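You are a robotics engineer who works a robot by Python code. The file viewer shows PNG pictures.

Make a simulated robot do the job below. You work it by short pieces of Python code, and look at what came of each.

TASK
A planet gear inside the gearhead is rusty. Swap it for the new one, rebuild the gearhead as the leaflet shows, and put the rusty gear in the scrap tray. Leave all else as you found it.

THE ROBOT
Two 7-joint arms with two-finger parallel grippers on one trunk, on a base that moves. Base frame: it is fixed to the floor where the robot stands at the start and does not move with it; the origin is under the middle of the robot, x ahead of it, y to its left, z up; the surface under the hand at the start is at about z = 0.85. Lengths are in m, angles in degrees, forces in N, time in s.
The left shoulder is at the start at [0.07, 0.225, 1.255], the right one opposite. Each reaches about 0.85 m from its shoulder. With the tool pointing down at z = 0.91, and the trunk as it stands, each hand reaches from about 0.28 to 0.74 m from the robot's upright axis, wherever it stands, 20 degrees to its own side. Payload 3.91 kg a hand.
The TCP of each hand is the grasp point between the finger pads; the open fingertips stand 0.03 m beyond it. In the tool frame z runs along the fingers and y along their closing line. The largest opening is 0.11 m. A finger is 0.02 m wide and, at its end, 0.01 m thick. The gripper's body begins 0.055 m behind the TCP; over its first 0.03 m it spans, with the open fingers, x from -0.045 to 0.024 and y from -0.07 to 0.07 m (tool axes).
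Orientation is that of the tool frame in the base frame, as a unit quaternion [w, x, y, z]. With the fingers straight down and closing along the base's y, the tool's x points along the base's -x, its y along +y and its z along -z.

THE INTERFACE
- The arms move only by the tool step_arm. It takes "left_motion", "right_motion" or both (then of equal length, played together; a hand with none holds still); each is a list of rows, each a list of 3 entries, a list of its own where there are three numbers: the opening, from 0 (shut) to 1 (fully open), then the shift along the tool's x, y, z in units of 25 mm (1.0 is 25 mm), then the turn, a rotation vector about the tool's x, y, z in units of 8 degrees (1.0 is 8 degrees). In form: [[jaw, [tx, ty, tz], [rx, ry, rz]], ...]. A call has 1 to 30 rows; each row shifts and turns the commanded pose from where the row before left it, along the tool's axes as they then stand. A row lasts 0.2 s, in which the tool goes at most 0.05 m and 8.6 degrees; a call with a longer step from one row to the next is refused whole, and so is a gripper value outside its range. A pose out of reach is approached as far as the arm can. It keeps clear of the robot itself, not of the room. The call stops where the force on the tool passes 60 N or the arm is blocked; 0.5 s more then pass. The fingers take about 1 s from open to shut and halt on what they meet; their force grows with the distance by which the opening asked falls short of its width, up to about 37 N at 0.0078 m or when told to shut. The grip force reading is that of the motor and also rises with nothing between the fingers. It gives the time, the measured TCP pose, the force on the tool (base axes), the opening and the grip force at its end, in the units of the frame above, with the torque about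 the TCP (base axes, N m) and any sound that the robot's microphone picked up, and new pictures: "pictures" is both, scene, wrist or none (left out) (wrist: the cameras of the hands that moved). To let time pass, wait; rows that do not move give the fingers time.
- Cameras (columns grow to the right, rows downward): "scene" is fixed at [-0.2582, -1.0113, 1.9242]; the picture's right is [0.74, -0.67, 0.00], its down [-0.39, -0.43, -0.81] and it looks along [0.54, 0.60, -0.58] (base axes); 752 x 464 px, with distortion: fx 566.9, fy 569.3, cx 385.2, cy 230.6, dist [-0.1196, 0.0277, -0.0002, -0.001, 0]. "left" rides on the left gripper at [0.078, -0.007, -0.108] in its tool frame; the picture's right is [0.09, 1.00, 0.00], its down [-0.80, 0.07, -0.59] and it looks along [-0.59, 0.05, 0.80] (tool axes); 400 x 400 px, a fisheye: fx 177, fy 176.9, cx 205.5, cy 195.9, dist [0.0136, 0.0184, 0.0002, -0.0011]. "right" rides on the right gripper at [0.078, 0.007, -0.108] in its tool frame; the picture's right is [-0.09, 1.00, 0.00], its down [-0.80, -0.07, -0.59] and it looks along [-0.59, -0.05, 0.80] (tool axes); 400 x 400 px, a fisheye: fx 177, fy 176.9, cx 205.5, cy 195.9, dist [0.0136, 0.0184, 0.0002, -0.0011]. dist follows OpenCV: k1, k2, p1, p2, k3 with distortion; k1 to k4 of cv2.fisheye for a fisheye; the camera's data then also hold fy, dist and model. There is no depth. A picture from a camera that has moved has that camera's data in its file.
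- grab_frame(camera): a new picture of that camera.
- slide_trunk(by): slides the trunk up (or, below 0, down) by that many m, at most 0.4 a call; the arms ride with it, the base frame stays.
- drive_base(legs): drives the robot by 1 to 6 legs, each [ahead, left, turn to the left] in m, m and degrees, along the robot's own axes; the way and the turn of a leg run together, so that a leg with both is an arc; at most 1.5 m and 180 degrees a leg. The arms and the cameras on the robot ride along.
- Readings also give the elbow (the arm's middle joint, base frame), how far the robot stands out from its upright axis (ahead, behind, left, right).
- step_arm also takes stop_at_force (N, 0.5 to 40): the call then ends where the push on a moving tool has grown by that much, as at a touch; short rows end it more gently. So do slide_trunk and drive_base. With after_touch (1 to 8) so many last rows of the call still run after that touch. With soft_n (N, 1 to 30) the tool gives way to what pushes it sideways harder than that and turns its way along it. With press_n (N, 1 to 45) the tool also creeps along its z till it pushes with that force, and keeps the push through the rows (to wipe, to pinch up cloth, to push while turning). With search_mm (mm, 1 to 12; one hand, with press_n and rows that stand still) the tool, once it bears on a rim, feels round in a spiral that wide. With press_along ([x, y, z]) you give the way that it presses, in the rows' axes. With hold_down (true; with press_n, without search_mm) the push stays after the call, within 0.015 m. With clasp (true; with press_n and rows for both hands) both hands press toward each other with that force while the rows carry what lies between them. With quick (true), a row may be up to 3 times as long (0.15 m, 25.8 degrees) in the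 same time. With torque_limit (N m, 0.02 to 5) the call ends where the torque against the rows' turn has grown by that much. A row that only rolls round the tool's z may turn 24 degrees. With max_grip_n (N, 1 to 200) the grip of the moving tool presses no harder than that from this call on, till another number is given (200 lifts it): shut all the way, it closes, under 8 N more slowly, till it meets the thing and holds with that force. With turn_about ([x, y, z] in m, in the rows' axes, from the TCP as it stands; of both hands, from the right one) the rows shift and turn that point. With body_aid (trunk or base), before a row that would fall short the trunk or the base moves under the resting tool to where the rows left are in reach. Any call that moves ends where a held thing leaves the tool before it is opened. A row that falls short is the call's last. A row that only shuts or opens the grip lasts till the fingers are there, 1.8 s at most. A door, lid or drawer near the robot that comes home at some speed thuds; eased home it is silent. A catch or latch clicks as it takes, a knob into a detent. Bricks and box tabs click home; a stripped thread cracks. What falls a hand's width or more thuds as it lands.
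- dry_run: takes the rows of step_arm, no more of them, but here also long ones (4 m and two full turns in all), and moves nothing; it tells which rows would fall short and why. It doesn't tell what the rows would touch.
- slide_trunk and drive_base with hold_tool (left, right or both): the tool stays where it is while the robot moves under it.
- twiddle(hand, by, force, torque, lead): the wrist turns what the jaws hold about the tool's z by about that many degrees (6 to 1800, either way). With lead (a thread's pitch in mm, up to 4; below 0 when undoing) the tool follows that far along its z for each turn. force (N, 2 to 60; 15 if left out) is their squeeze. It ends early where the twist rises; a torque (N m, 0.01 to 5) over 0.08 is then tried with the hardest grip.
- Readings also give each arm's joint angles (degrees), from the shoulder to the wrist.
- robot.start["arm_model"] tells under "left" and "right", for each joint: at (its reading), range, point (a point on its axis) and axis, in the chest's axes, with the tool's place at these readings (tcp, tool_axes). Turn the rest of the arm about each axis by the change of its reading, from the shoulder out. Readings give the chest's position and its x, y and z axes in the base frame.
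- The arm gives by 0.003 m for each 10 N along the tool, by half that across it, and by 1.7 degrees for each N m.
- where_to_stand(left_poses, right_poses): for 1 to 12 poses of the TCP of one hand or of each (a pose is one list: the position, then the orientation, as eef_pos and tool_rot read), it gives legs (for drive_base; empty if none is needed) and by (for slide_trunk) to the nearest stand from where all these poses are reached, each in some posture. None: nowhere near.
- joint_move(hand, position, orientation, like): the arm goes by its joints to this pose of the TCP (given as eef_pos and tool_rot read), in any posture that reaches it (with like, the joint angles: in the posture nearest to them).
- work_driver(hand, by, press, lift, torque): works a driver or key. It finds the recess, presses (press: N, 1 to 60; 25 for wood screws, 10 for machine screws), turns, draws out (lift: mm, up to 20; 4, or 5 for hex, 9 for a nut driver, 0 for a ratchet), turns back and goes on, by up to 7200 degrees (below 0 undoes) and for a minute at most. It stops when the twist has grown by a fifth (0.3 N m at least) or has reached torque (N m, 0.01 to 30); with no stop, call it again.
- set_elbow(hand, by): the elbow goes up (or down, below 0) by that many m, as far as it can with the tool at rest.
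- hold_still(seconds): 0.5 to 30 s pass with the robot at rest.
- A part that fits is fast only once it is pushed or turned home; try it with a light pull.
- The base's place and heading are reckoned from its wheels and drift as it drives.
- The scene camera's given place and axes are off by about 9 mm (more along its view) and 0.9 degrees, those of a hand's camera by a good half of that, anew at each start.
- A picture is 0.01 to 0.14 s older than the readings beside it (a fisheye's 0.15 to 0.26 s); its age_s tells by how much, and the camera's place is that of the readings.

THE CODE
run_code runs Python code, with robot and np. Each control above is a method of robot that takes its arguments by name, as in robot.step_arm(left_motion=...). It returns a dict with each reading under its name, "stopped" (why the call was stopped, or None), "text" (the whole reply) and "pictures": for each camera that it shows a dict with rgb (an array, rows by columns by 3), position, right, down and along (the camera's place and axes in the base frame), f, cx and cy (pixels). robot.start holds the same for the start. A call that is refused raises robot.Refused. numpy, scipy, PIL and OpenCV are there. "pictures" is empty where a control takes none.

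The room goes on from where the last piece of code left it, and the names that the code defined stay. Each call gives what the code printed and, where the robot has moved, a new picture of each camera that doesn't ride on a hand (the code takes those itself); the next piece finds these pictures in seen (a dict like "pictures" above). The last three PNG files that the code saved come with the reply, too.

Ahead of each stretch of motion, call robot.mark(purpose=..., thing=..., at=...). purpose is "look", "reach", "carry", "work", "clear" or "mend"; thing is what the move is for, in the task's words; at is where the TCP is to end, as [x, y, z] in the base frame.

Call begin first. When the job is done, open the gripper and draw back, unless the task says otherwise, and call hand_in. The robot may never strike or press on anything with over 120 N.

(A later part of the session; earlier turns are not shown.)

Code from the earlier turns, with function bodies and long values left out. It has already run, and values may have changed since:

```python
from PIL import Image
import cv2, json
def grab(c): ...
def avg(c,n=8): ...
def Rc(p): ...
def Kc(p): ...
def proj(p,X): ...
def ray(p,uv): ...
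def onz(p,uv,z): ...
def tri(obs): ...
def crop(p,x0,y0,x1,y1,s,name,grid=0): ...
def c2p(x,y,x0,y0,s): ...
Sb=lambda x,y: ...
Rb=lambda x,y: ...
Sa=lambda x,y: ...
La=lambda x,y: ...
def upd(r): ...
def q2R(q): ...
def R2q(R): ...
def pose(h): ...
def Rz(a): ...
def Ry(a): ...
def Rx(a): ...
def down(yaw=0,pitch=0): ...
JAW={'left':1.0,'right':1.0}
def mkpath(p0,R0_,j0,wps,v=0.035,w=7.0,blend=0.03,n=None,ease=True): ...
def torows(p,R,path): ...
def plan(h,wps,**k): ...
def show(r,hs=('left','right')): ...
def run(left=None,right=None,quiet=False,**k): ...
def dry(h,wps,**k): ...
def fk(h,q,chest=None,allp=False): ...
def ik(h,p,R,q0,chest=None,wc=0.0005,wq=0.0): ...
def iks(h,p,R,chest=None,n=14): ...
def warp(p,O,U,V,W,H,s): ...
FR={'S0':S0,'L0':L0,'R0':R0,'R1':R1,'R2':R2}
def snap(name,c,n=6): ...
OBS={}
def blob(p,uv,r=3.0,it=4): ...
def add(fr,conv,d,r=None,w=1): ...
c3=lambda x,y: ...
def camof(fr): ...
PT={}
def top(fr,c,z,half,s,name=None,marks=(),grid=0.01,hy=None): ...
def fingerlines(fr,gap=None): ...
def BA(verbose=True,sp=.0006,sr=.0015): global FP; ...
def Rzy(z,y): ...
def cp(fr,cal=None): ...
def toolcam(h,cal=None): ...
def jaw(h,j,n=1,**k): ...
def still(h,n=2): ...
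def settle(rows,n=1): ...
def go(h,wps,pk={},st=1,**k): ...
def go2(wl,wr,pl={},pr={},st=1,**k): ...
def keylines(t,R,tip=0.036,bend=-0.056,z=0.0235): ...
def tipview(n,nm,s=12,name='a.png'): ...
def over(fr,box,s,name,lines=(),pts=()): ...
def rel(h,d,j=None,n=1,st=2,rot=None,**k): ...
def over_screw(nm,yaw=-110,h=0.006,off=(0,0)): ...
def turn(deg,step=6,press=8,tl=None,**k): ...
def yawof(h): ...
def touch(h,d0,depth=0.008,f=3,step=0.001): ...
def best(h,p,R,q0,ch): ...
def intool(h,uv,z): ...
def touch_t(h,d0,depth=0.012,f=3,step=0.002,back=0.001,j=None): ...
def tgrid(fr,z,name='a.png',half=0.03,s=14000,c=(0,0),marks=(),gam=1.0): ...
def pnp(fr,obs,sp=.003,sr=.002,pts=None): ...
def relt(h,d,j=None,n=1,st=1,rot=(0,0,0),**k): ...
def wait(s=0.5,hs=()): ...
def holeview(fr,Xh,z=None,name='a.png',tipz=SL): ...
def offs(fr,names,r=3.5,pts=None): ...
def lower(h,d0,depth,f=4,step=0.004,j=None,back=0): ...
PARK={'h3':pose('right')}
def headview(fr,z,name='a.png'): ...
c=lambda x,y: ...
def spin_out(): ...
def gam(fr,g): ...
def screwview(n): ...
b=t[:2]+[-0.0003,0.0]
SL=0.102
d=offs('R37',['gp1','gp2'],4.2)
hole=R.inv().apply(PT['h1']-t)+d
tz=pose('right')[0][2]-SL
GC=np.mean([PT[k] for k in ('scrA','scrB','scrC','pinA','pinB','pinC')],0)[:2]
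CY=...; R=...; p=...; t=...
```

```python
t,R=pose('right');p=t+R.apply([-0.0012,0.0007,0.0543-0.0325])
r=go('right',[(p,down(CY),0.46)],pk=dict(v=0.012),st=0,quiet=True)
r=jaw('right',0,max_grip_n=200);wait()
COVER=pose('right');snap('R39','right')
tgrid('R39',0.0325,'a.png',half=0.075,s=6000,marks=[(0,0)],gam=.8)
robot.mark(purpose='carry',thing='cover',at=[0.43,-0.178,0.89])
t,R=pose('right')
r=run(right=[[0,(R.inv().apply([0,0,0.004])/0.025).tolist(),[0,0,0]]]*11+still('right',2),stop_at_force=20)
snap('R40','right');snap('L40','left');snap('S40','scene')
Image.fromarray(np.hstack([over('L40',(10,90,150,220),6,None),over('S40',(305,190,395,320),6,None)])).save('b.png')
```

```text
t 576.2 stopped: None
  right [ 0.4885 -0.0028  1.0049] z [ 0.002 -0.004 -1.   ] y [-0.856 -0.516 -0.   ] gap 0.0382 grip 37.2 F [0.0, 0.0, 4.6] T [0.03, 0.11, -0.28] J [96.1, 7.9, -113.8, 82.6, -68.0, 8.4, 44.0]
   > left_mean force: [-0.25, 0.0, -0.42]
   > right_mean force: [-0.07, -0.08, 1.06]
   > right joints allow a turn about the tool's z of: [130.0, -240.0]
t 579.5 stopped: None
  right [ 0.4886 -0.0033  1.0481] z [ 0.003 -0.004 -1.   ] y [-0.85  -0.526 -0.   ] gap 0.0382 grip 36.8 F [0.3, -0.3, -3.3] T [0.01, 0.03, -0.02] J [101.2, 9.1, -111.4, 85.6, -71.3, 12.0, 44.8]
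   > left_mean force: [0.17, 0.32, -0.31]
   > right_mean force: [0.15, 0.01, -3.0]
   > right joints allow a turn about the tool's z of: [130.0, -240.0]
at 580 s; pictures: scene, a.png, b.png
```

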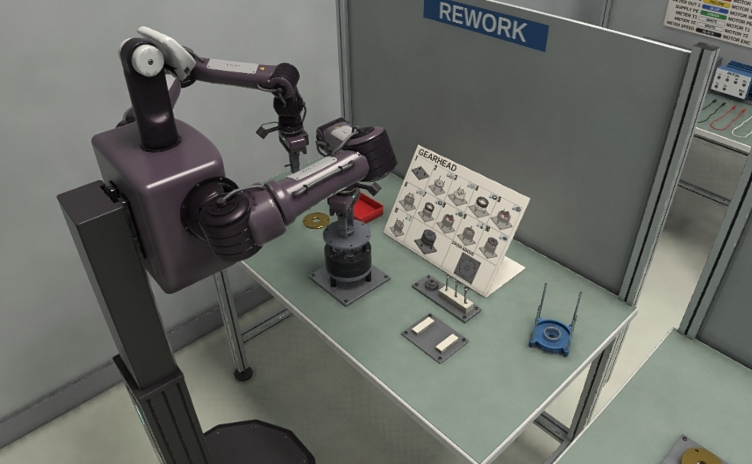

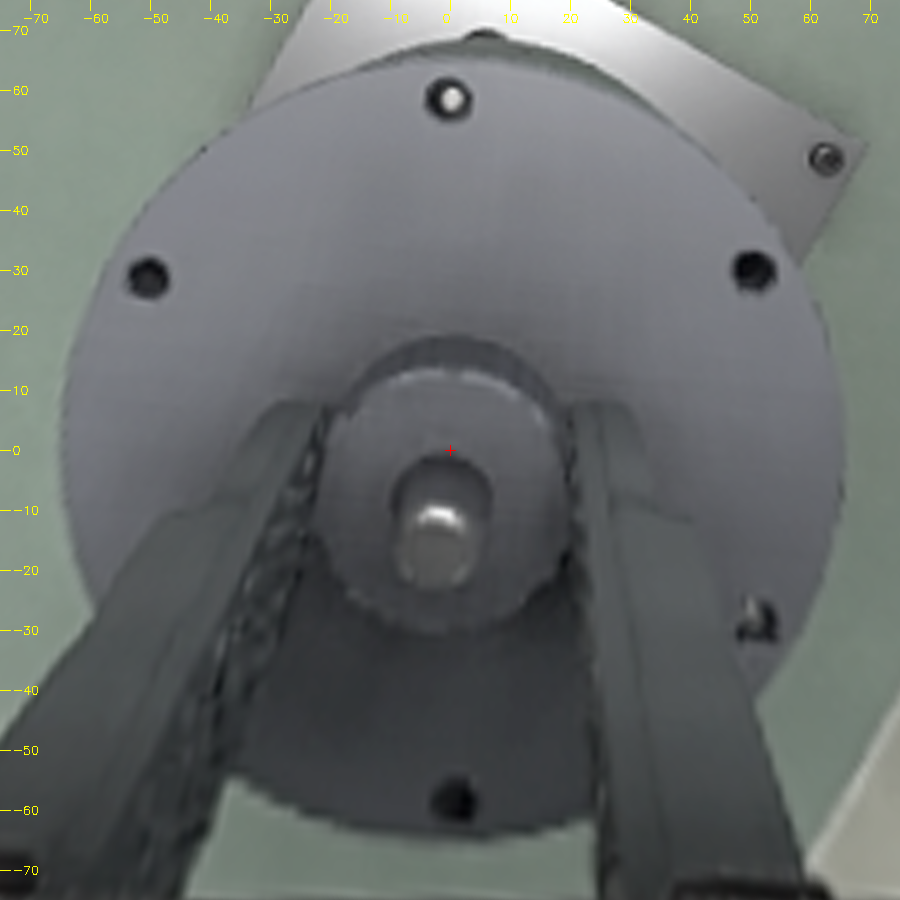

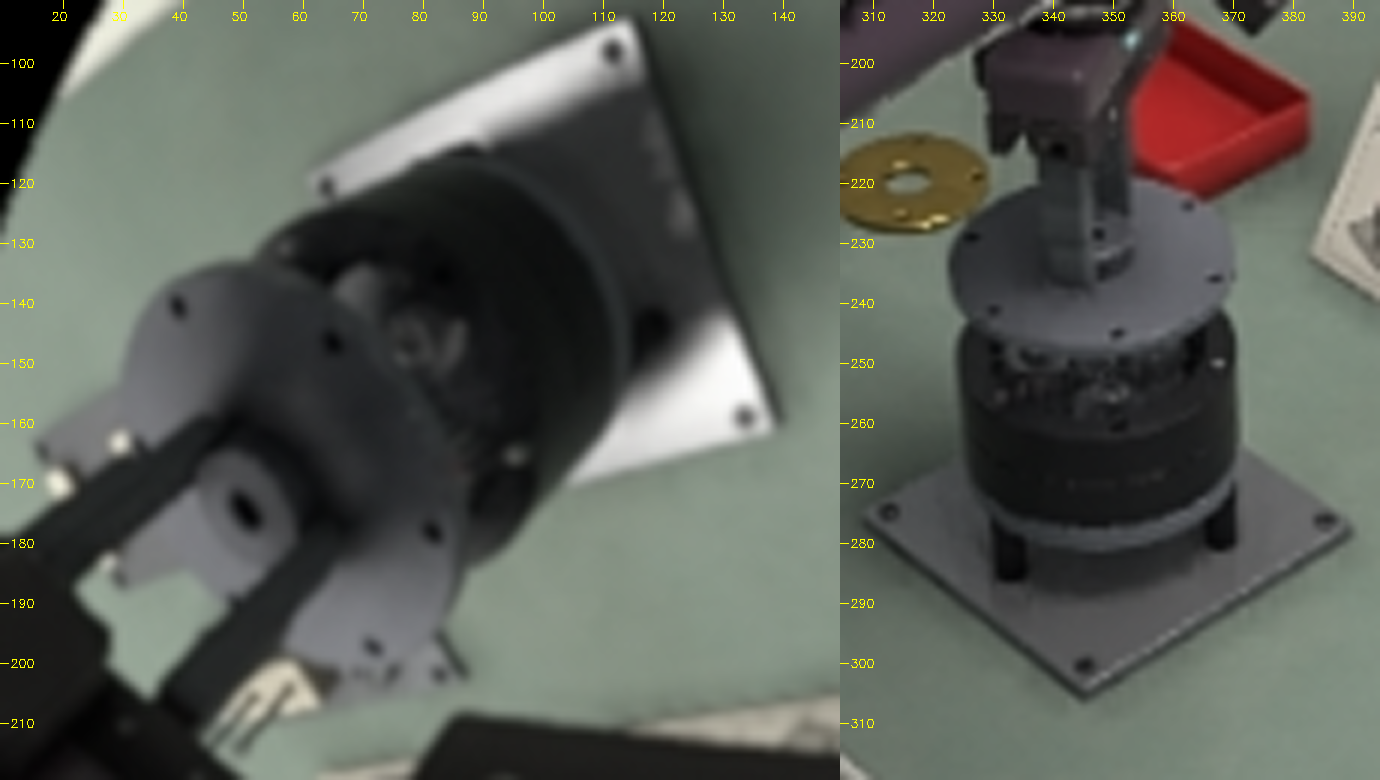

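```python
t,R=pose('right');CP=np.array([0.425,-0.178])
r=go('right',[(t+[0,0,0.008],R,0),([CP[0],CP[1],1.05],down(CY),0),([CP[0],CP[1],0.905],down(CY),0)],pk=dict(blend=0.04),st=0,quiet=True)
r=lower('right',[0,0,0.002],0.024,f=4,step=0.003)
snap('R41','right');snap('L41','left',12);snap('S41','scene',12)
Image.fromarray(np.hstack([over(gam('L41',.6),(35,105,130,200),8,None),over(gam('S41',.6),(310,215,385,310),8,None)])).save('b.png')
```

```text
t 584.7 stopped: stopped in row 7 (right hand): the force on the tool changed by as much as was asked; the commanded pose now lies on the row's line, as far along as the tool got
  right [ 0.4237 -0.1778  0.8918] z [-0.003  0.002 -1.   ] y [-0.856 -0.518  0.002] gap 0.0382 grip 36.8 F [-0.9, -1.1, -3.4] T [0.02, 0.02, -0.01] J [87.8, 36.1, -124.9, 100.1, -54.3, -7.8, 31.0]
   > right joints allow a turn about the tool's z of: [150.0, -210.0]
   > stopped in row 7 (right hand): the force on the tool changed by as much as was asked; the commanded pose now lies on the row's line, as far along as the tool got
at 585 s; pictures: scene, b.png
```

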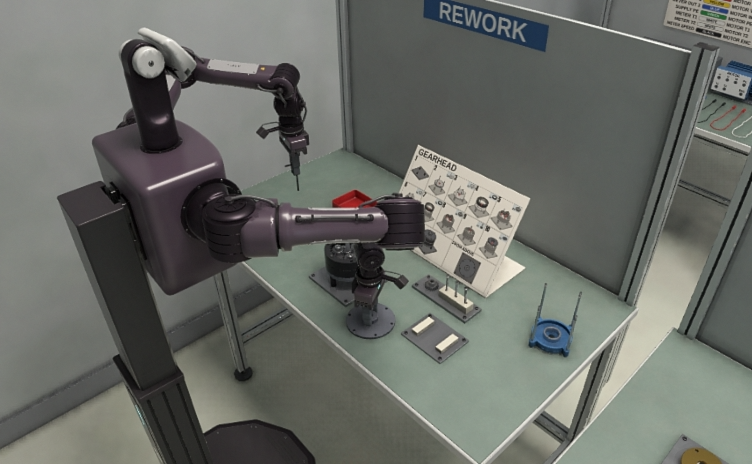

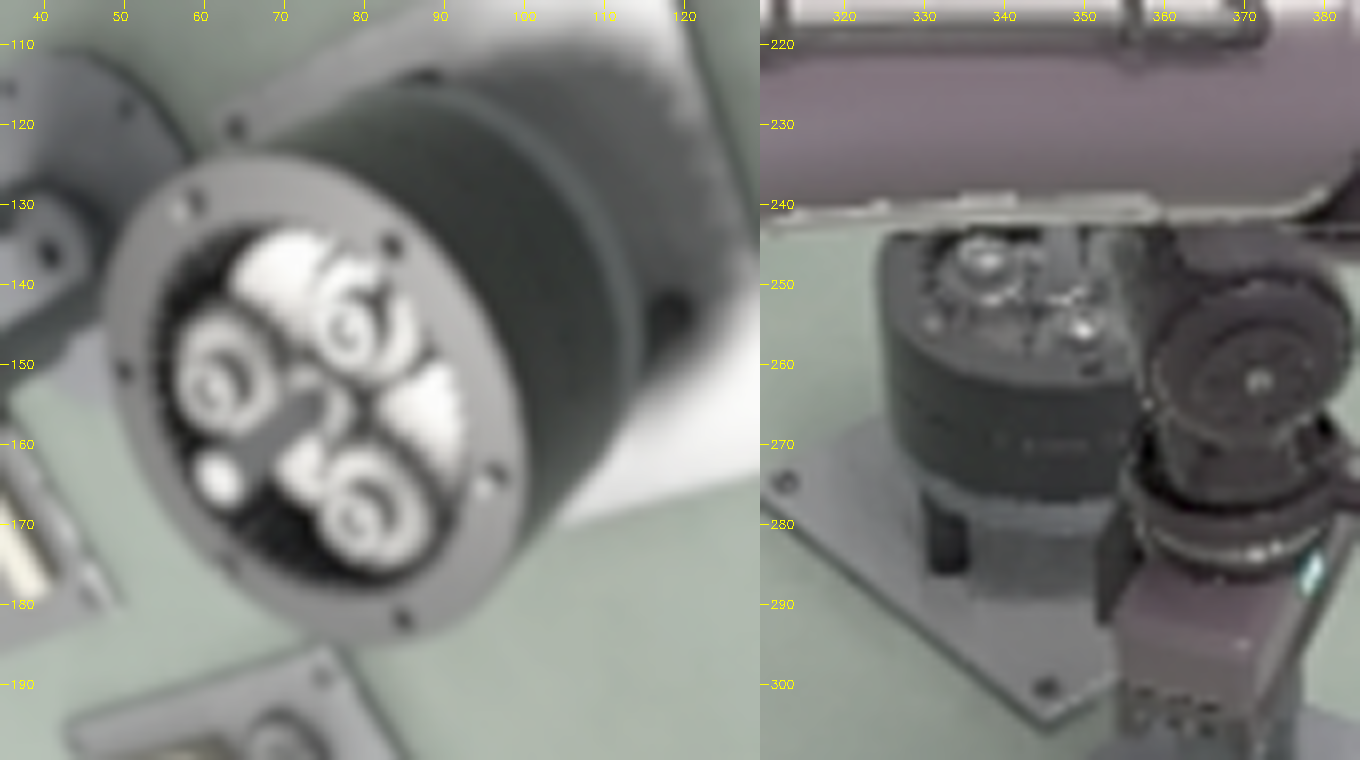

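```python
COVERP=pose('right')
robot.mark(purpose='clear',thing='cover',at=(pose('right')[0]+[0,0,0.05]).tolist())
r=jaw('right',0.5,quiet=True)
t,R=pose('right');p=np.r_[GC,1.03]
robot.mark(purpose='reach',thing='sun gear shaft',at=[GC[0],GC[1],1.005])
w=[([t[0],t[1],1.0],R,0.5),([0.45,-0.10,1.05],down(CY),0.5),(np.r_[GC+[-0.02,0.03],1.05],down(CY),0.5)]
w=[([t[0],t[1],0.98],R,0.5),([0.445,-0.12,1.05],down(CY),0.5),(np.r_[GC,1.04],down(CY),0.7)]
r=go('right',w,pk=dict(blend=0.04),st=0);wait()
snap('R42','right',12);snap('L42','left');snap('S42','scene')
top('R42',GC,0.95,0.075,7000,'a.png');over('R42',(120,60,290,220),6,'b.png');
```

```text
t 587.8 stopped: None
  right [ 0.4865 -0.0042  1.04  ] z [-0.001  0.003 -1.   ] y [-0.852 -0.524 -0.001] gap 0.0769 grip 0.0 F [-0.3, 1.0, -0.8] T [-0.02, -0.01, -0.01] J [98.9, 9.2, -110.8, 84.9, -71.3, 10.2, 44.1]
   > right joints allow a turn about the tool's z of: [130.0, -240.0]
at 588 s; pictures: scene, a.png, b.png
```

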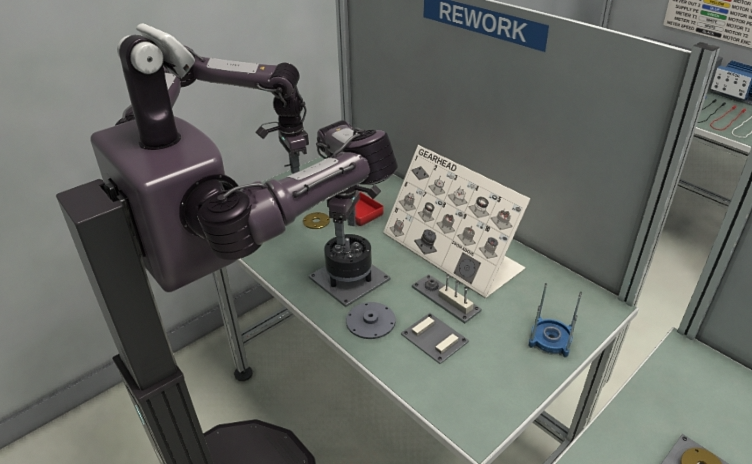

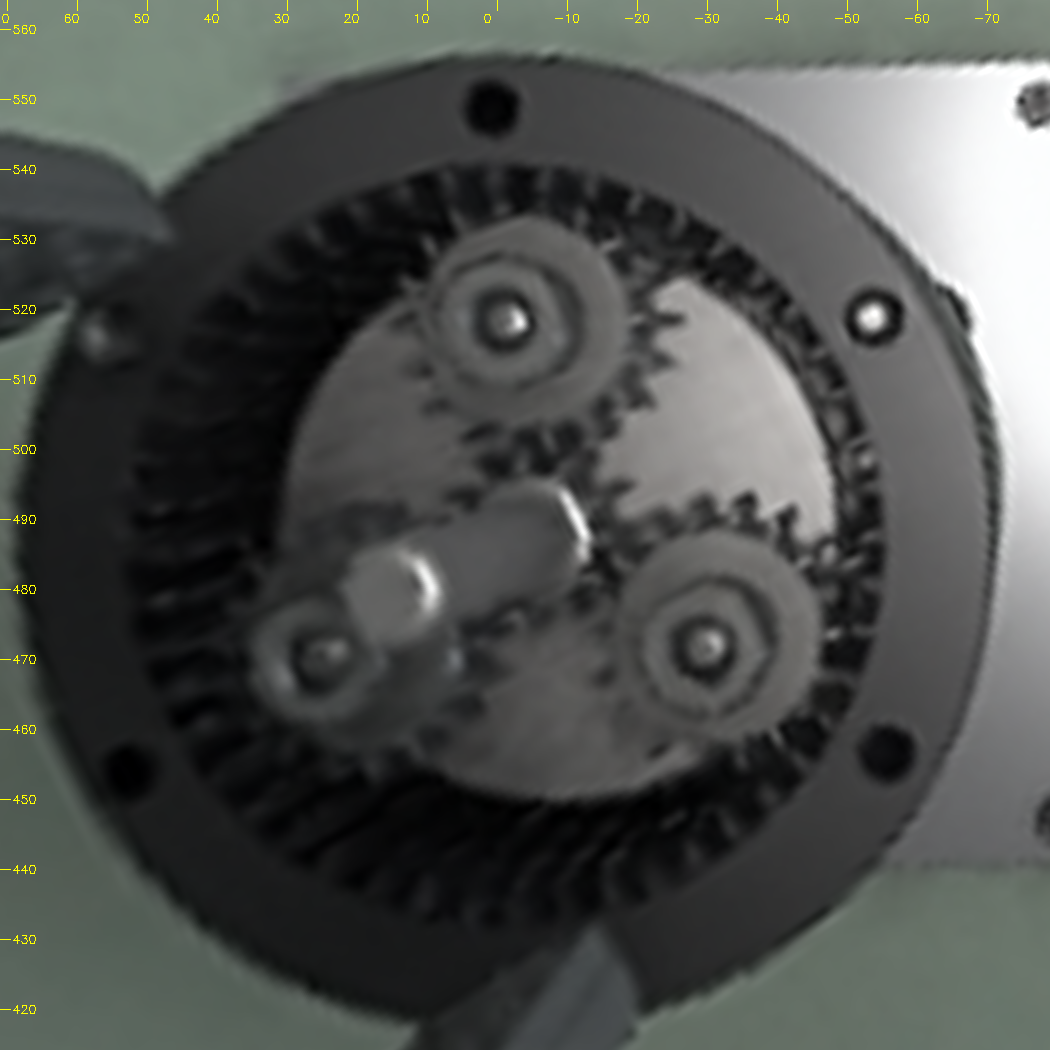

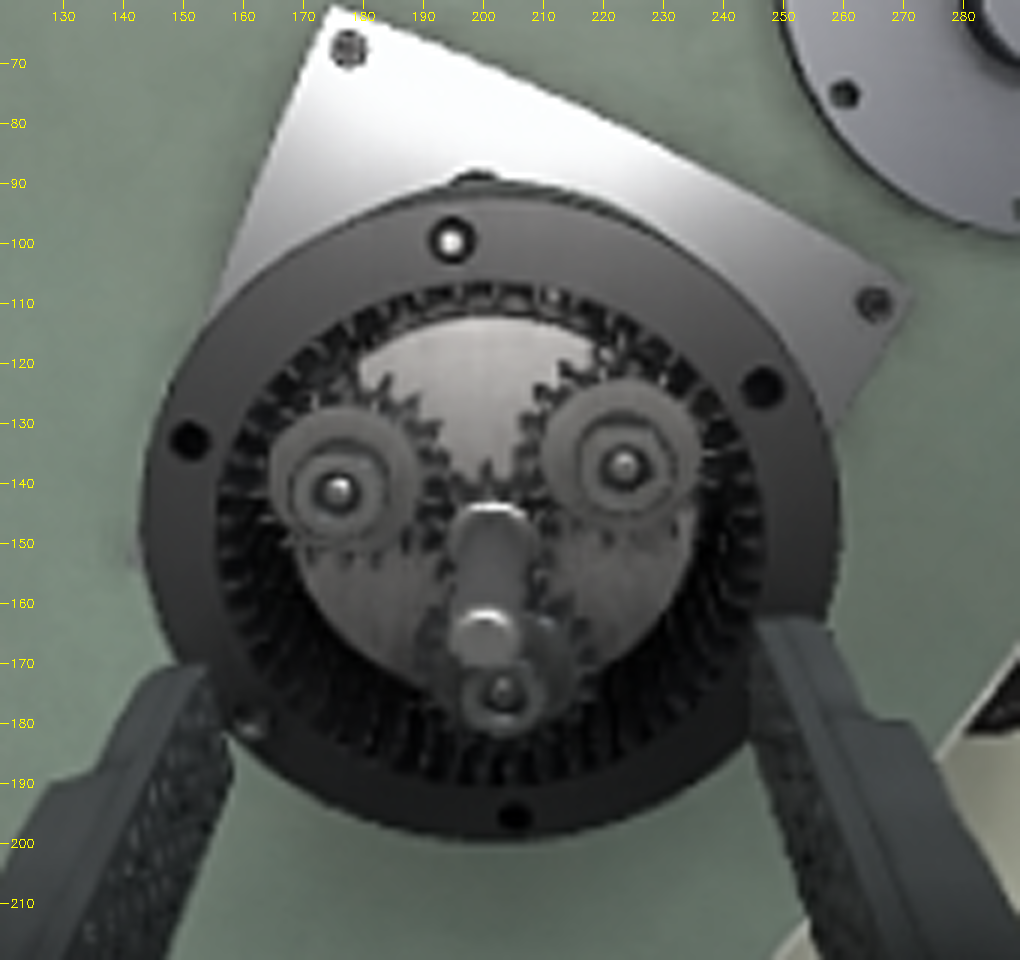

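```python
c=lambda x,y:c2p(x,y,120,60,6)
add('R42',c,dict(plate3=(349,48),plate1=(874,304)),4);add('R42',c,dict(rC=(190,440),rA=(763,387),rB=(514,817)),4.2);add('R42',c,dict(shaft=(484,640)),w=.7)
over(gam('L42',.7),(35,105,130,200),10,'a.png');over(gam('S42',.6),(315,220,385,290),12,'b.png')
print(pnp('R42',{k:OBS['R42',k][0] for k in ('plate1','plate3','shaft')}))
t,R=pose('right')
for z in (0.074,0.076,0.078):
    P=np.array([intool('right',OBS['R42',k][0],z) for k in ('rA','rB','rC')]);print(z,P.mean(0).round(4),np.linalg.norm(P-P.mean(0),axis=1).round(4))
print([np.linalg.norm(PT[k][:2]-GC).round(4) for k in ('scrA','scrB','scrC','pinA','pinB','pinC')])
```

```text
R42 d(mm,mrad) [ 1.9  0.9 -1.2  1.9  1.7  0.1] res [ 0.5  0.4 -0.4  0.2 -0.  -0.4]
(array([ 0.48851264, -0.00279203,  1.03875057]), Rotation.from_matrix(array([[ 5.25408694e-01, -8.50848277e-01, -1.70703440e-03],
                            [-8.50846208e-01, -5.25411283e-01,  1.92707185e-03],
                            [-2.53654090e-03,  4.39923443e-04, -9.99996686e-01]])))
0.074 [0.003 0.    0.074] [0.0575 0.0575 0.0574]
0.076 [ 0.0022 -0.0001  0.076 ] [0.0581 0.0582 0.058 ]
0.078 [ 0.0014 -0.0003  0.078 ] [0.0588 0.0588 0.0587]
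[np.float64(0.0578), np.float64(0.0579), np.float64(0.0585), np.float64(0.0584), np.float64(0.0587), np.float64(0.0585)]
at 588 s; pictures: a.png, b.png
```

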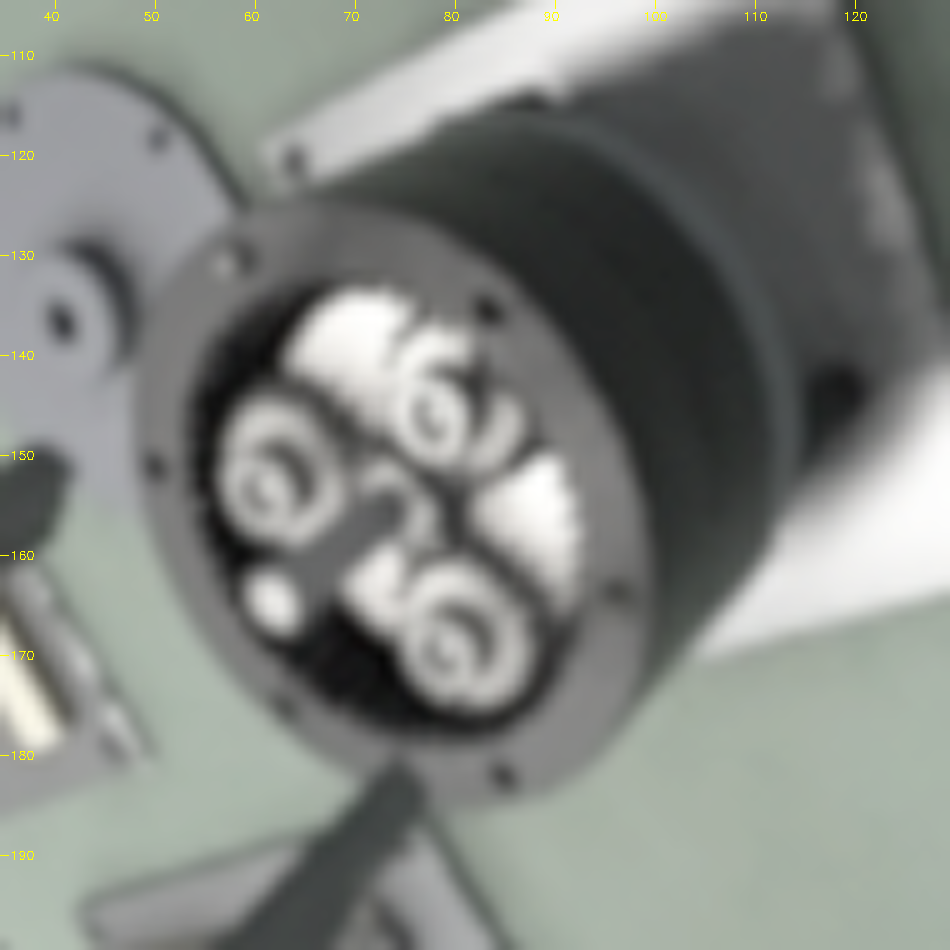

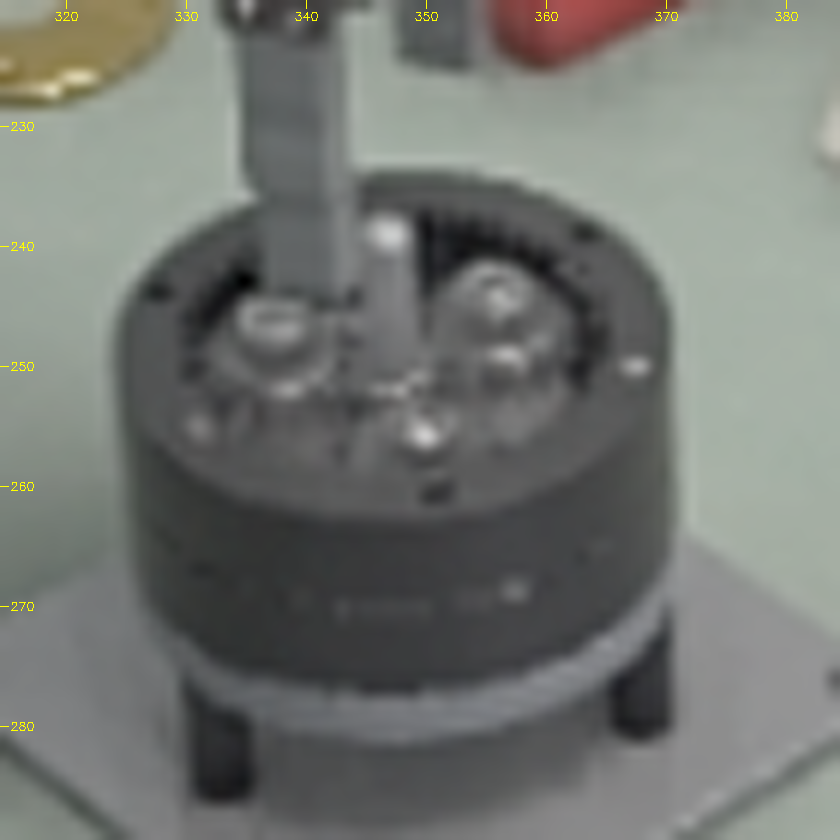

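```python
add('R42',c,dict(pC=(340,490),pA=(626,466),pB=(504,691)),w=.6)
add('L42',lambda x,y:c2p(x,y,35,105,10),dict(pA=(267,487),pB=(433,411),pC=(446,652),rA=(157,467),rB=(489,309),rC=(503,776),shaft=(272,602),plate1=(294,160)),w=.5)
add('S42',lambda x,y:c2p(x,y,315,220,12),dict(pB=(271,317),pC=(498,295),pA=(423,433),rA=(436,493),rB=(157,291),rC=(587,231),shaft=(387,232)),w=.5)
BA(['rA','rB','rC','pA','pB','pC','shaft','pinA','scrA'],sp=.001,sr=.0015)
G=np.mean([PT[k] for k in ('rA','rB','rC')],0);print(G)
for k in ('rA','rB','rC','pA','pB','pC','pinA','pinB','pinC'):
    d=PT[k]-G;print(k,np.hypot(*d[:2]).round(4),np.degrees(np.arctan2(d[1],d[0])).round(1),d[2].round(4))
```

```text
FP [0.0093 0.0013 0.0297]
left [ 1.4  4.8  4.  -4.9  1.4 -5.9] +- [0.4 0.6 0.8 2.2 1.9 1.7]
right [ 7.7 -4.   5.9  0.7 -9.2 -2.8] +- [0.3 0.5 0.7 1.5 1.6 1.2]
scene [ 2.5  1.5 -6.8 -0.9 -9.3 -3.3] +- [3.8 4.3 3.2 3.  2.6 2.4]
pA [ 0.4743 -0.0309  0.9581] [0.5 0.6 1.3]
pB [0.4731 0.0211 0.9593] [0.6 0.7 1.2]
pC [ 0.5189 -0.004   0.9591] [0.5 0.6 1.3]
pinA [ 0.4304 -0.0056  0.9707] [0.5 0.6 1. ]
rA [ 0.4608 -0.0557  0.9616] [0.5 0.5 1.3]
rB [0.4582 0.0462 0.9623] [0.5 0.7 1.1]
rC [ 0.5476 -0.0028  0.9624] [0.5 0.6 1.3]
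scrA [ 0.4611 -0.0549  0.9749] [0.4 0.5 1. ]
shaft [ 0.4885 -0.0042  0.9936] [0.4 0.5 1. ]
L0 rms 0.16 [-0.   0.1 -0.1  0.  -0.3 -0. ] []
L42 rms 0.17 [-0.2  0.4  0.1 -0.4 -0.3 -0.4] []
L6 rms 0.19 [ 1.1 -0.2  0.2 -0.   0.9  0.5] []
R0 rms 0.25 [ 0.6 -0.   0.1  0.4  0.5 -0.5] [('scrA', [0.7, 1.0])]
R1 rms 0.13 [ 0.2 -0.2  0.2 -0.   0.1  0.1] []
R2 rms 0.1 [ 0.2  0.1 -1.1  0.3 -0.  -0.1] []
R23 rms 0.13 [ 0.3  0.1 -0.   0.2 -0.9 -1.5] []
R27 rms 0.06 [ 0.6  0.  -0.1 -0.   0.2  0.1] []
R28 rms 0.18 [-0.3 -0.2  0.4 -0.  -0.6 -0.1] []
R3 rms 0.15 [-1.2  0.1  0.2 -0.1 -0.1 -0.5] []
R37 rms 0.05 [-0.1  0.1 -0.5 -0.  -0.2 -0.1] []
R4 rms 0.1 [ 0.  -0.3  0.6 -0.3 -0.3  0.4] []
R42 rms 0.13 [-1.2  0.3  0.2 -1.3 -0.3  0.2] []
R5 rms 0.07 [-0.6  1.9 -2.5 -0.6 -0.2  0.6] []
R6 rms 0.11 [-0.8 -0.1  0.9  0.4 -0.2 -0.6] []
R9 rms 0.17 [-0.3 -0.3  1.1  0.5  0.3 -0.2] []
S0 rms 0.15 [ 0.1  0.  -0.1  0.2 -0.1  0. ] []
S42 rms 0.27 [-0.   0.   0.  -0.2 -0.1 -0.1] []
left finger rms 0.3
right finger rms 0.35
[ 0.48888431 -0.00410279  0.96211514]
rA 0.0587 -118.5 -0.0005
rB 0.0589 121.4 0.0002
rC 0.0587 1.3 0.0003
pA 0.0305 -118.5 -0.004
pB 0.0298 122.1 -0.0028
pC 0.0301 0.2 -0.003
pinA 0.0585 -178.6 0.0086
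pinB 0.0586 61.7 0.0088
pinC 0.0586 -58.5 0.0078
at 588 s; pictures: none, as the robot has not moved
```

```python
G=np.array([0.4889,-0.0041,0.9625])
def pol(r,a,z): return np.array([G[0]+r*np.cos(np.radians(a)),G[1]+r*np.sin(np.radians(a)),z])
MP={'rC':pol(.0586,1.4,G[2]),'rB':pol(.0586,121.4,G[2]),'rA':pol(.0586,241.4,G[2])}
def local(fr,names=('rA','rB','rC'),extra={},r=None):
    t,R=FR[fr]['tcp'];tc=toolcam(camof(fr));obs={}
    for k in names:
        X=R.inv().apply(MP[k]-t);u=proj(tc,X);rr=r or (0.0033/np.linalg.norm(X-tc['position'])*177+1.0)
        obs[k]=blob(FR[fr],blob(FR[fr],u,rr+1,5),rr,6)
    obs.update(extra)
    out=pnp(fr,obs,sp=.003,sr=.0015,pts={**PT,**MP});FR[fr]['true']=out;return out
def goto_true(h,cur,wps,**k):
    """plan from a camera-corrected pose"""
    pk=k.pop('pk',{});st=k.pop('st',0)
    return run(**{h:settle(torows(cur[0],cur[1],mkpath(cur[0],cur[1],JAW[h],wps,**pk)),st)},**k)
cur=local('R42');print(cur[0])
r=goto_true('right',cur,[(np.r_[G[:2],1.02],down(CY),0.25),(np.r_[G[:2],1.0],down(CY),0.2)],pk=dict(v=0.015),quiet=True)
r=jaw('right',0,max_grip_n=25);wait()
snap('R43','right',10);SUN=local('R43');print(SUN[0]);SUNr=pose('right')
over(gam('R43',.7),(120,80,290,235),6,'b.png')
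robot.mark(purpose='carry',thing='sun gear',at=[0.40,-0.30,0.91])
t,R=pose('right')
r=run(right=[[0,(R.inv().apply([0,0,0.005])/0.025).tolist(),[0,0,0]]]*9+still('right',2),stop_at_force=15)
snap('R44','right',10);snap('L44','left');snap('S44','scene')
Image.fromarray(np.hstack([over(gam('L44',.7),(25,110,125,200),8,None),over(gam('S44',.6),(310,200,385,290),8,None)])).save('a.png')
print(onz(cp('R9'),[(150,40),(200,32)],0.85),onz(cp('R0'),[(120,73.5),(200,57.5),(330,62)],0.85))
```

```text
R42 d(mm,mrad) [ 1.2  0.9 -0.3 -0.1 -0.  -0.2] res [ 0.   0.1 -0.  -0.1 -0.1 -0. ]
[ 0.48777743 -0.00283709  1.03973403]
t 591.7 stopped: None
  right [ 0.4871 -0.0039  1.0015] z [ 0.007  0.001 -1.   ] y [-0.856 -0.518 -0.006] gap 0.0111 grip 20.9 F [0.8, -0.6, 0.1] T [0.0, -0.04, 0.03] J [94.6, 8.5, -113.0, 82.6, -68.0, 6.6, 43.5]
   > left_mean force: [-0.03, -0.08, -0.19]
   > right_mean force: [0.14, 0.01, 0.16]
   > right joints allow a turn about the tool's z of: [130.0, -240.0]
R43 d(mm,mrad) [ 0.8 -2.4  4.9  6.4  3.8  5.9] res [-3.2 -1.1  2.7  4.   1.  -2. ]
[ 0.48781193 -0.00633849  1.00639098]
t 594.6 stopped: None
  right [ 0.4885 -0.0064  1.0458] z [ 0.007  0.001 -1.   ] y [-0.856 -0.518 -0.006] gap 0.0111 grip 20.4 F [-0.7, 0.3, -0.1] T [0.02, 0.03, -0.02] J [99.4, 9.9, -110.4, 85.7, -71.6, 9.9, 44.8]
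   > left_mean force: [-0.14, -0.07, -0.6]
   > right_mean force: [-0.04, -0.13, -0.83]
   > right joints allow a turn about the tool's z of: [130.0, -240.0]
[[ 0.36453501 -0.30816743  0.85      ]
 [ 0.36449749 -0.22446211  0.85      ]] [[ 0.30828264 -0.43692728  0.85      ]
 [ 0.30794718 -0.25715444  0.85      ]
 [ 0.30200715  0.04488954  0.85      ]]
at 595 s; pictures: scene, b.png, a.png
```

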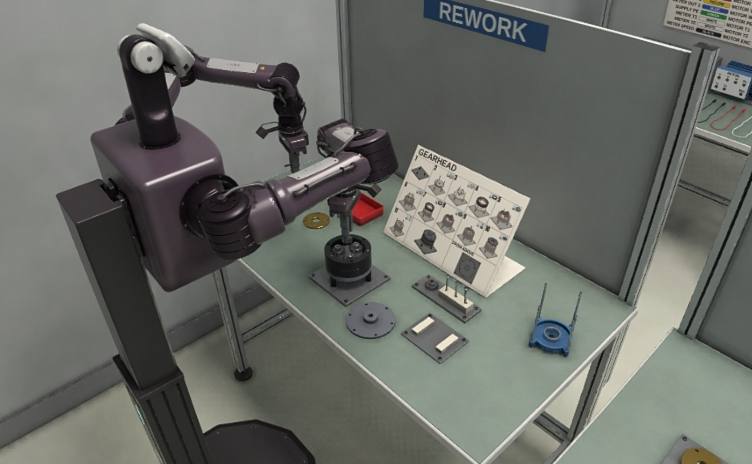

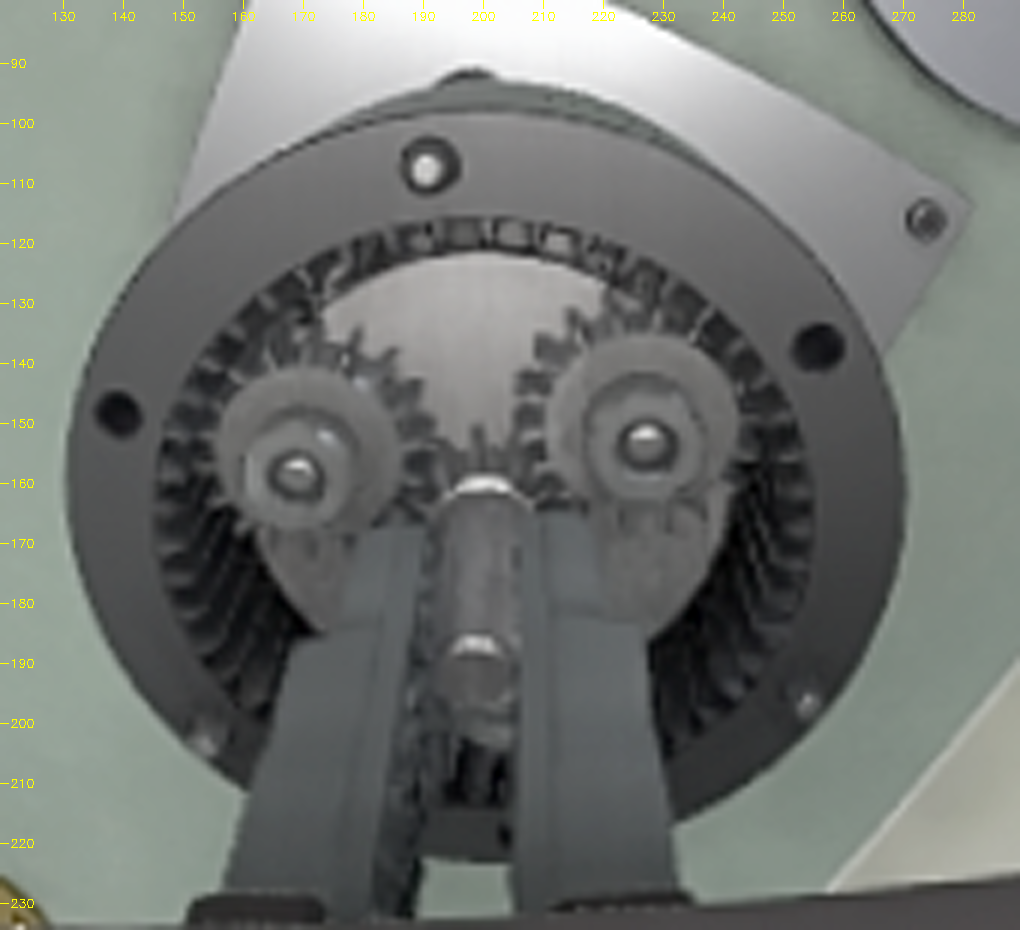

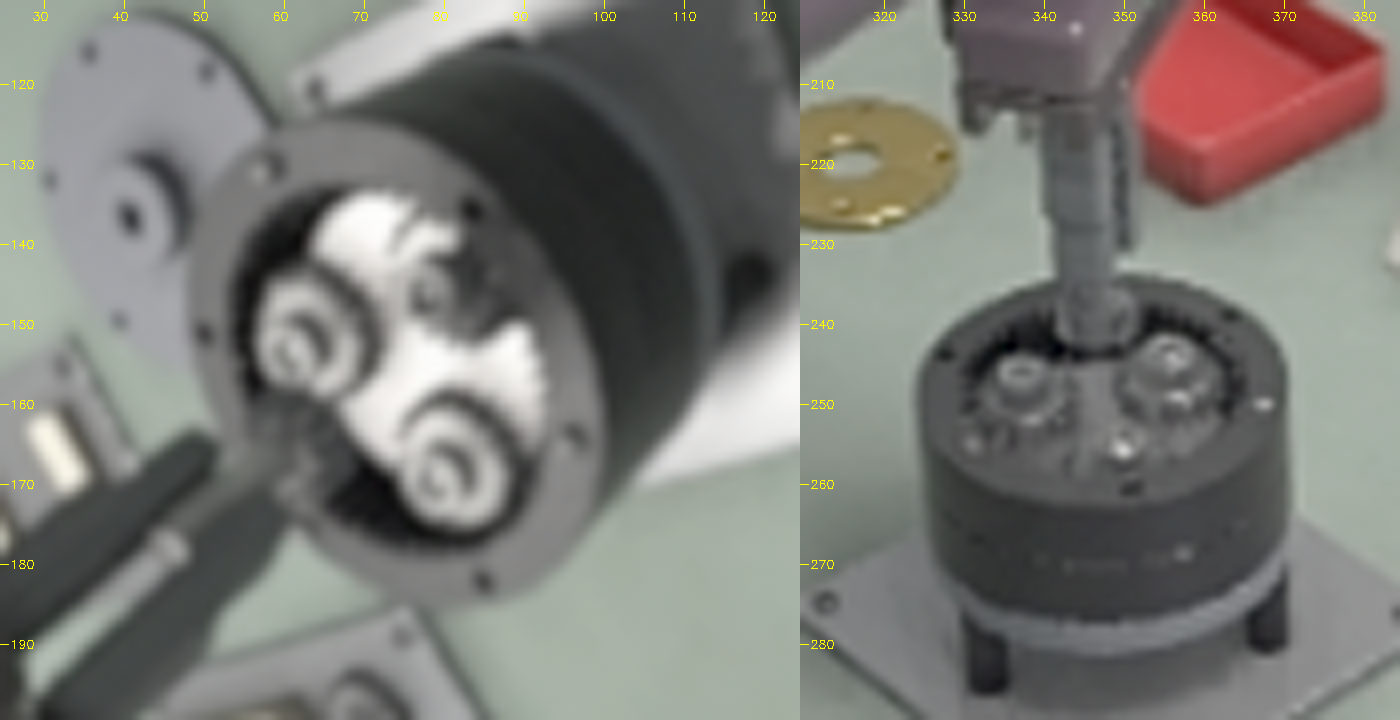

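```python
def bl(fr,k,r=4):
    t,R=FR[fr]['tcp'];return blob(FR[fr],blob(FR[fr],proj(toolcam(camof(fr)),R.inv().apply(PT[k]-t)),r+1,5),r,6)
SUN=local('R43',('rA','rC'),{'plate1':bl('R43','plate1')});print(SUN[0])
t,R=pose('right');SP=np.array([0.555,-0.13])
robot.mark(purpose='carry',thing='sun gear',at=[SP[0],SP[1],0.91])
r=go('right',[(t+[0.01,-0.02,0.004],R,0),([SP[0],SP[1],1.04],down(CY),0),([SP[0],SP[1],0.925],down(CY),0)],pk=dict(blend=0.04),st=0,quiet=True)
r=lower('right',[0,0,0.002],0.024,f=3,step=0.003)
snap('R45','right');snap('L45','left');snap('S45','scene')
over('R45',(150,110,250,210),8,'a.png');
```

```text
R43 d(mm,mrad) [ 1.6 -0.9 -1.4 -0.1 -0.   0. ] res [-0.  0.  0. -0.  0. -0.]
[ 0.48861318 -0.00480214  1.00006378]
t 598.8 stopped: stopped in row 7 (right hand): the force on the tool changed by as much as was asked; the commanded pose now lies on the row's line, as far along as the tool got
  right [ 0.5537 -0.13    0.9106] z [ 0.001  0.002 -1.   ] y [-0.856 -0.518 -0.002] gap 0.0111 grip 20.5 F [0.7, 0.3, 0.1] T [0.05, -0.03, -0.01] J [87.6, 15.9, -124.3, 67.5, -56.1, 10.3, 24.4]
   > right joints allow a turn about the tool's z of: [170.0, -210.0]
   > stopped in row 7 (right hand): the force on the tool changed by as much as was asked; the commanded pose now lies on the row's line, as far along as the tool got
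at 599 s; pictures: scene, a.png
```

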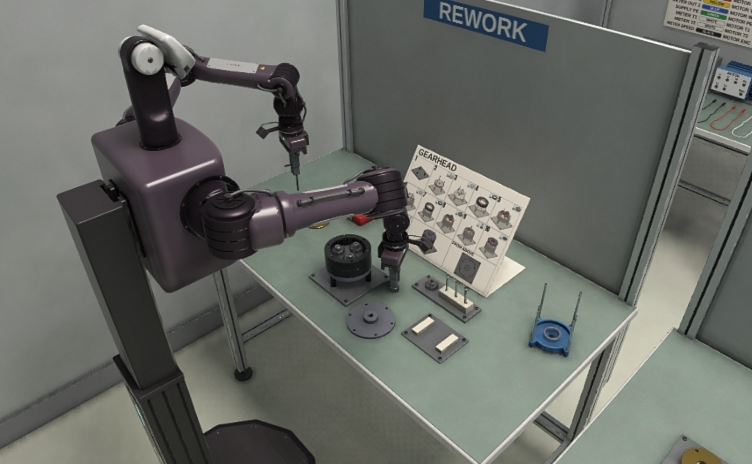

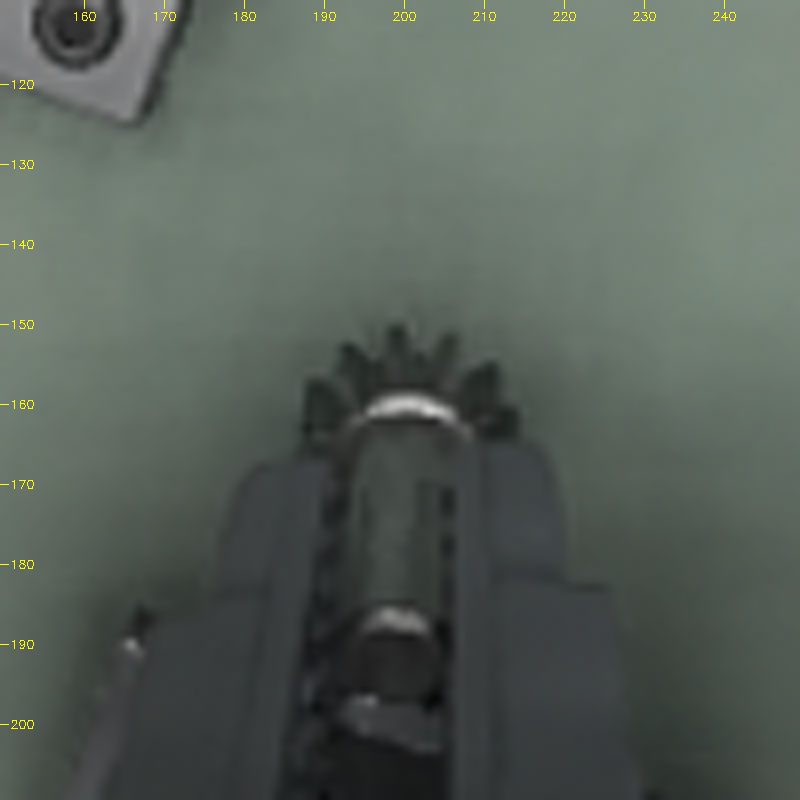

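```python
SUNP=pose('right')
robot.mark(purpose='clear',thing='sun gear',at=(pose('right')[0]+[0,0,0.05]).tolist())
r=jaw('right',0.24,quiet=True)
t,R=pose('right');p=pol(0.028,122,1.012)
robot.mark(purpose='reach',thing='upper planet gear',at=pol(0.028,122,0.982).tolist())
r=go('right',[([t[0],t[1],1.025],R,0.24),(p+[0.005,-0.01,0.015],down(122),0.24),(p,down(122),0.24)],pk=dict(blend=0.035),st=0);wait()
snap('R46','right',10);cur=local('R46',('rA','rC'),{'plate1':bl('R46','plate1'),'plate3':bl('R46','plate3')});print(cur[0])
def wtop(fr,c,z,half,s,name=None,marks=(),gam=1.0,yaw=None):
    """view from above using the camera-corrected pose: up=+x, left=+y"""
    t,R=FR[fr]['true'];q=dict(toolcam(camof(fr)));q['position']=t+R.apply(q['position'])
    for k in ('right','down','along'): q[k]=R.apply(q[k])
    q['rgb']=(255*(FR[fr]['rgb']/255.)**gam).astype(np.uint8)
    im=warp(q,(c[0]+half,c[1]+half,z),(0,-1,0),(-1,0,0),2*half,2*half,s).copy()
    P=lambda x,y:(int(round((c[1]+half-y)*s)),int(round((c[0]+half-x)*s)))
    st=5 if half<0.04 else 10
    for k in range(-200,201,st):
        u,v=P(c[0]+k/1000,c[1]+k/1000)
        cv2.line(im,(0,v),(10,v),(255,255,0),1);cv2.putText(im,str(k),(12,v+4),0,.4,(255,255,0),1)
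        cv2.line(im,(u,0),(u,10),(255,255,0),1);cv2.putText(im,str(k),(u-8,22),0,.4,(255,255,0),1)
    for m in marks:
        if len(m)==2: cv2.drawMarker(im,P(*m),(255,0,0),cv2.MARKER_CROSS,11,1)
        else: cv2.circle(im,P(m[0],m[1]),int(round(m[2]*s)),(255,0,0),1,cv2.LINE_AA)
    if name: Image.fromarray(im).save(name)
    return im
PA={'B':122.0,'A':242.0,'C':2.0}
mk=[tuple(pol(.03,a,0)[:2]) for a in PA.values()]
wtop('R46',G,0.960,0.055,9000,'a.png',mk+[m+(0.009,) for m in mk]+[(G[0],G[1],0.046)],0.7)
wtop('R46',G,0.940,0.055,9000,'b.png',[(G[0],G[1],0.042)],0.7);
```

```text
t 601.8 stopped: None
  right [0.4741 0.0189 1.0125] z [-0.007 -0.001 -1.   ] y [-0.847 -0.531  0.006] gap 0.0261 grip 0.0 F [-0.2, 0.3, -0.2] T [0.04, 0.0, -0.02] J [95.5, 5.4, -111.9, 82.7, -69.3, 8.3, 45.7]
   > right joints allow a turn about the tool's z of: [130.0, -240.0]
R46 d(mm,mrad) [ 1.1 -0.4 -2.   0.2 -0.1 -0.2] res [-0.  -0.   0.  -0.  -0.   0.1 -0.1 -0. ]
[0.47513342 0.01874168 1.010773  ]
at 602 s; pictures: scene, a.png, b.png
```

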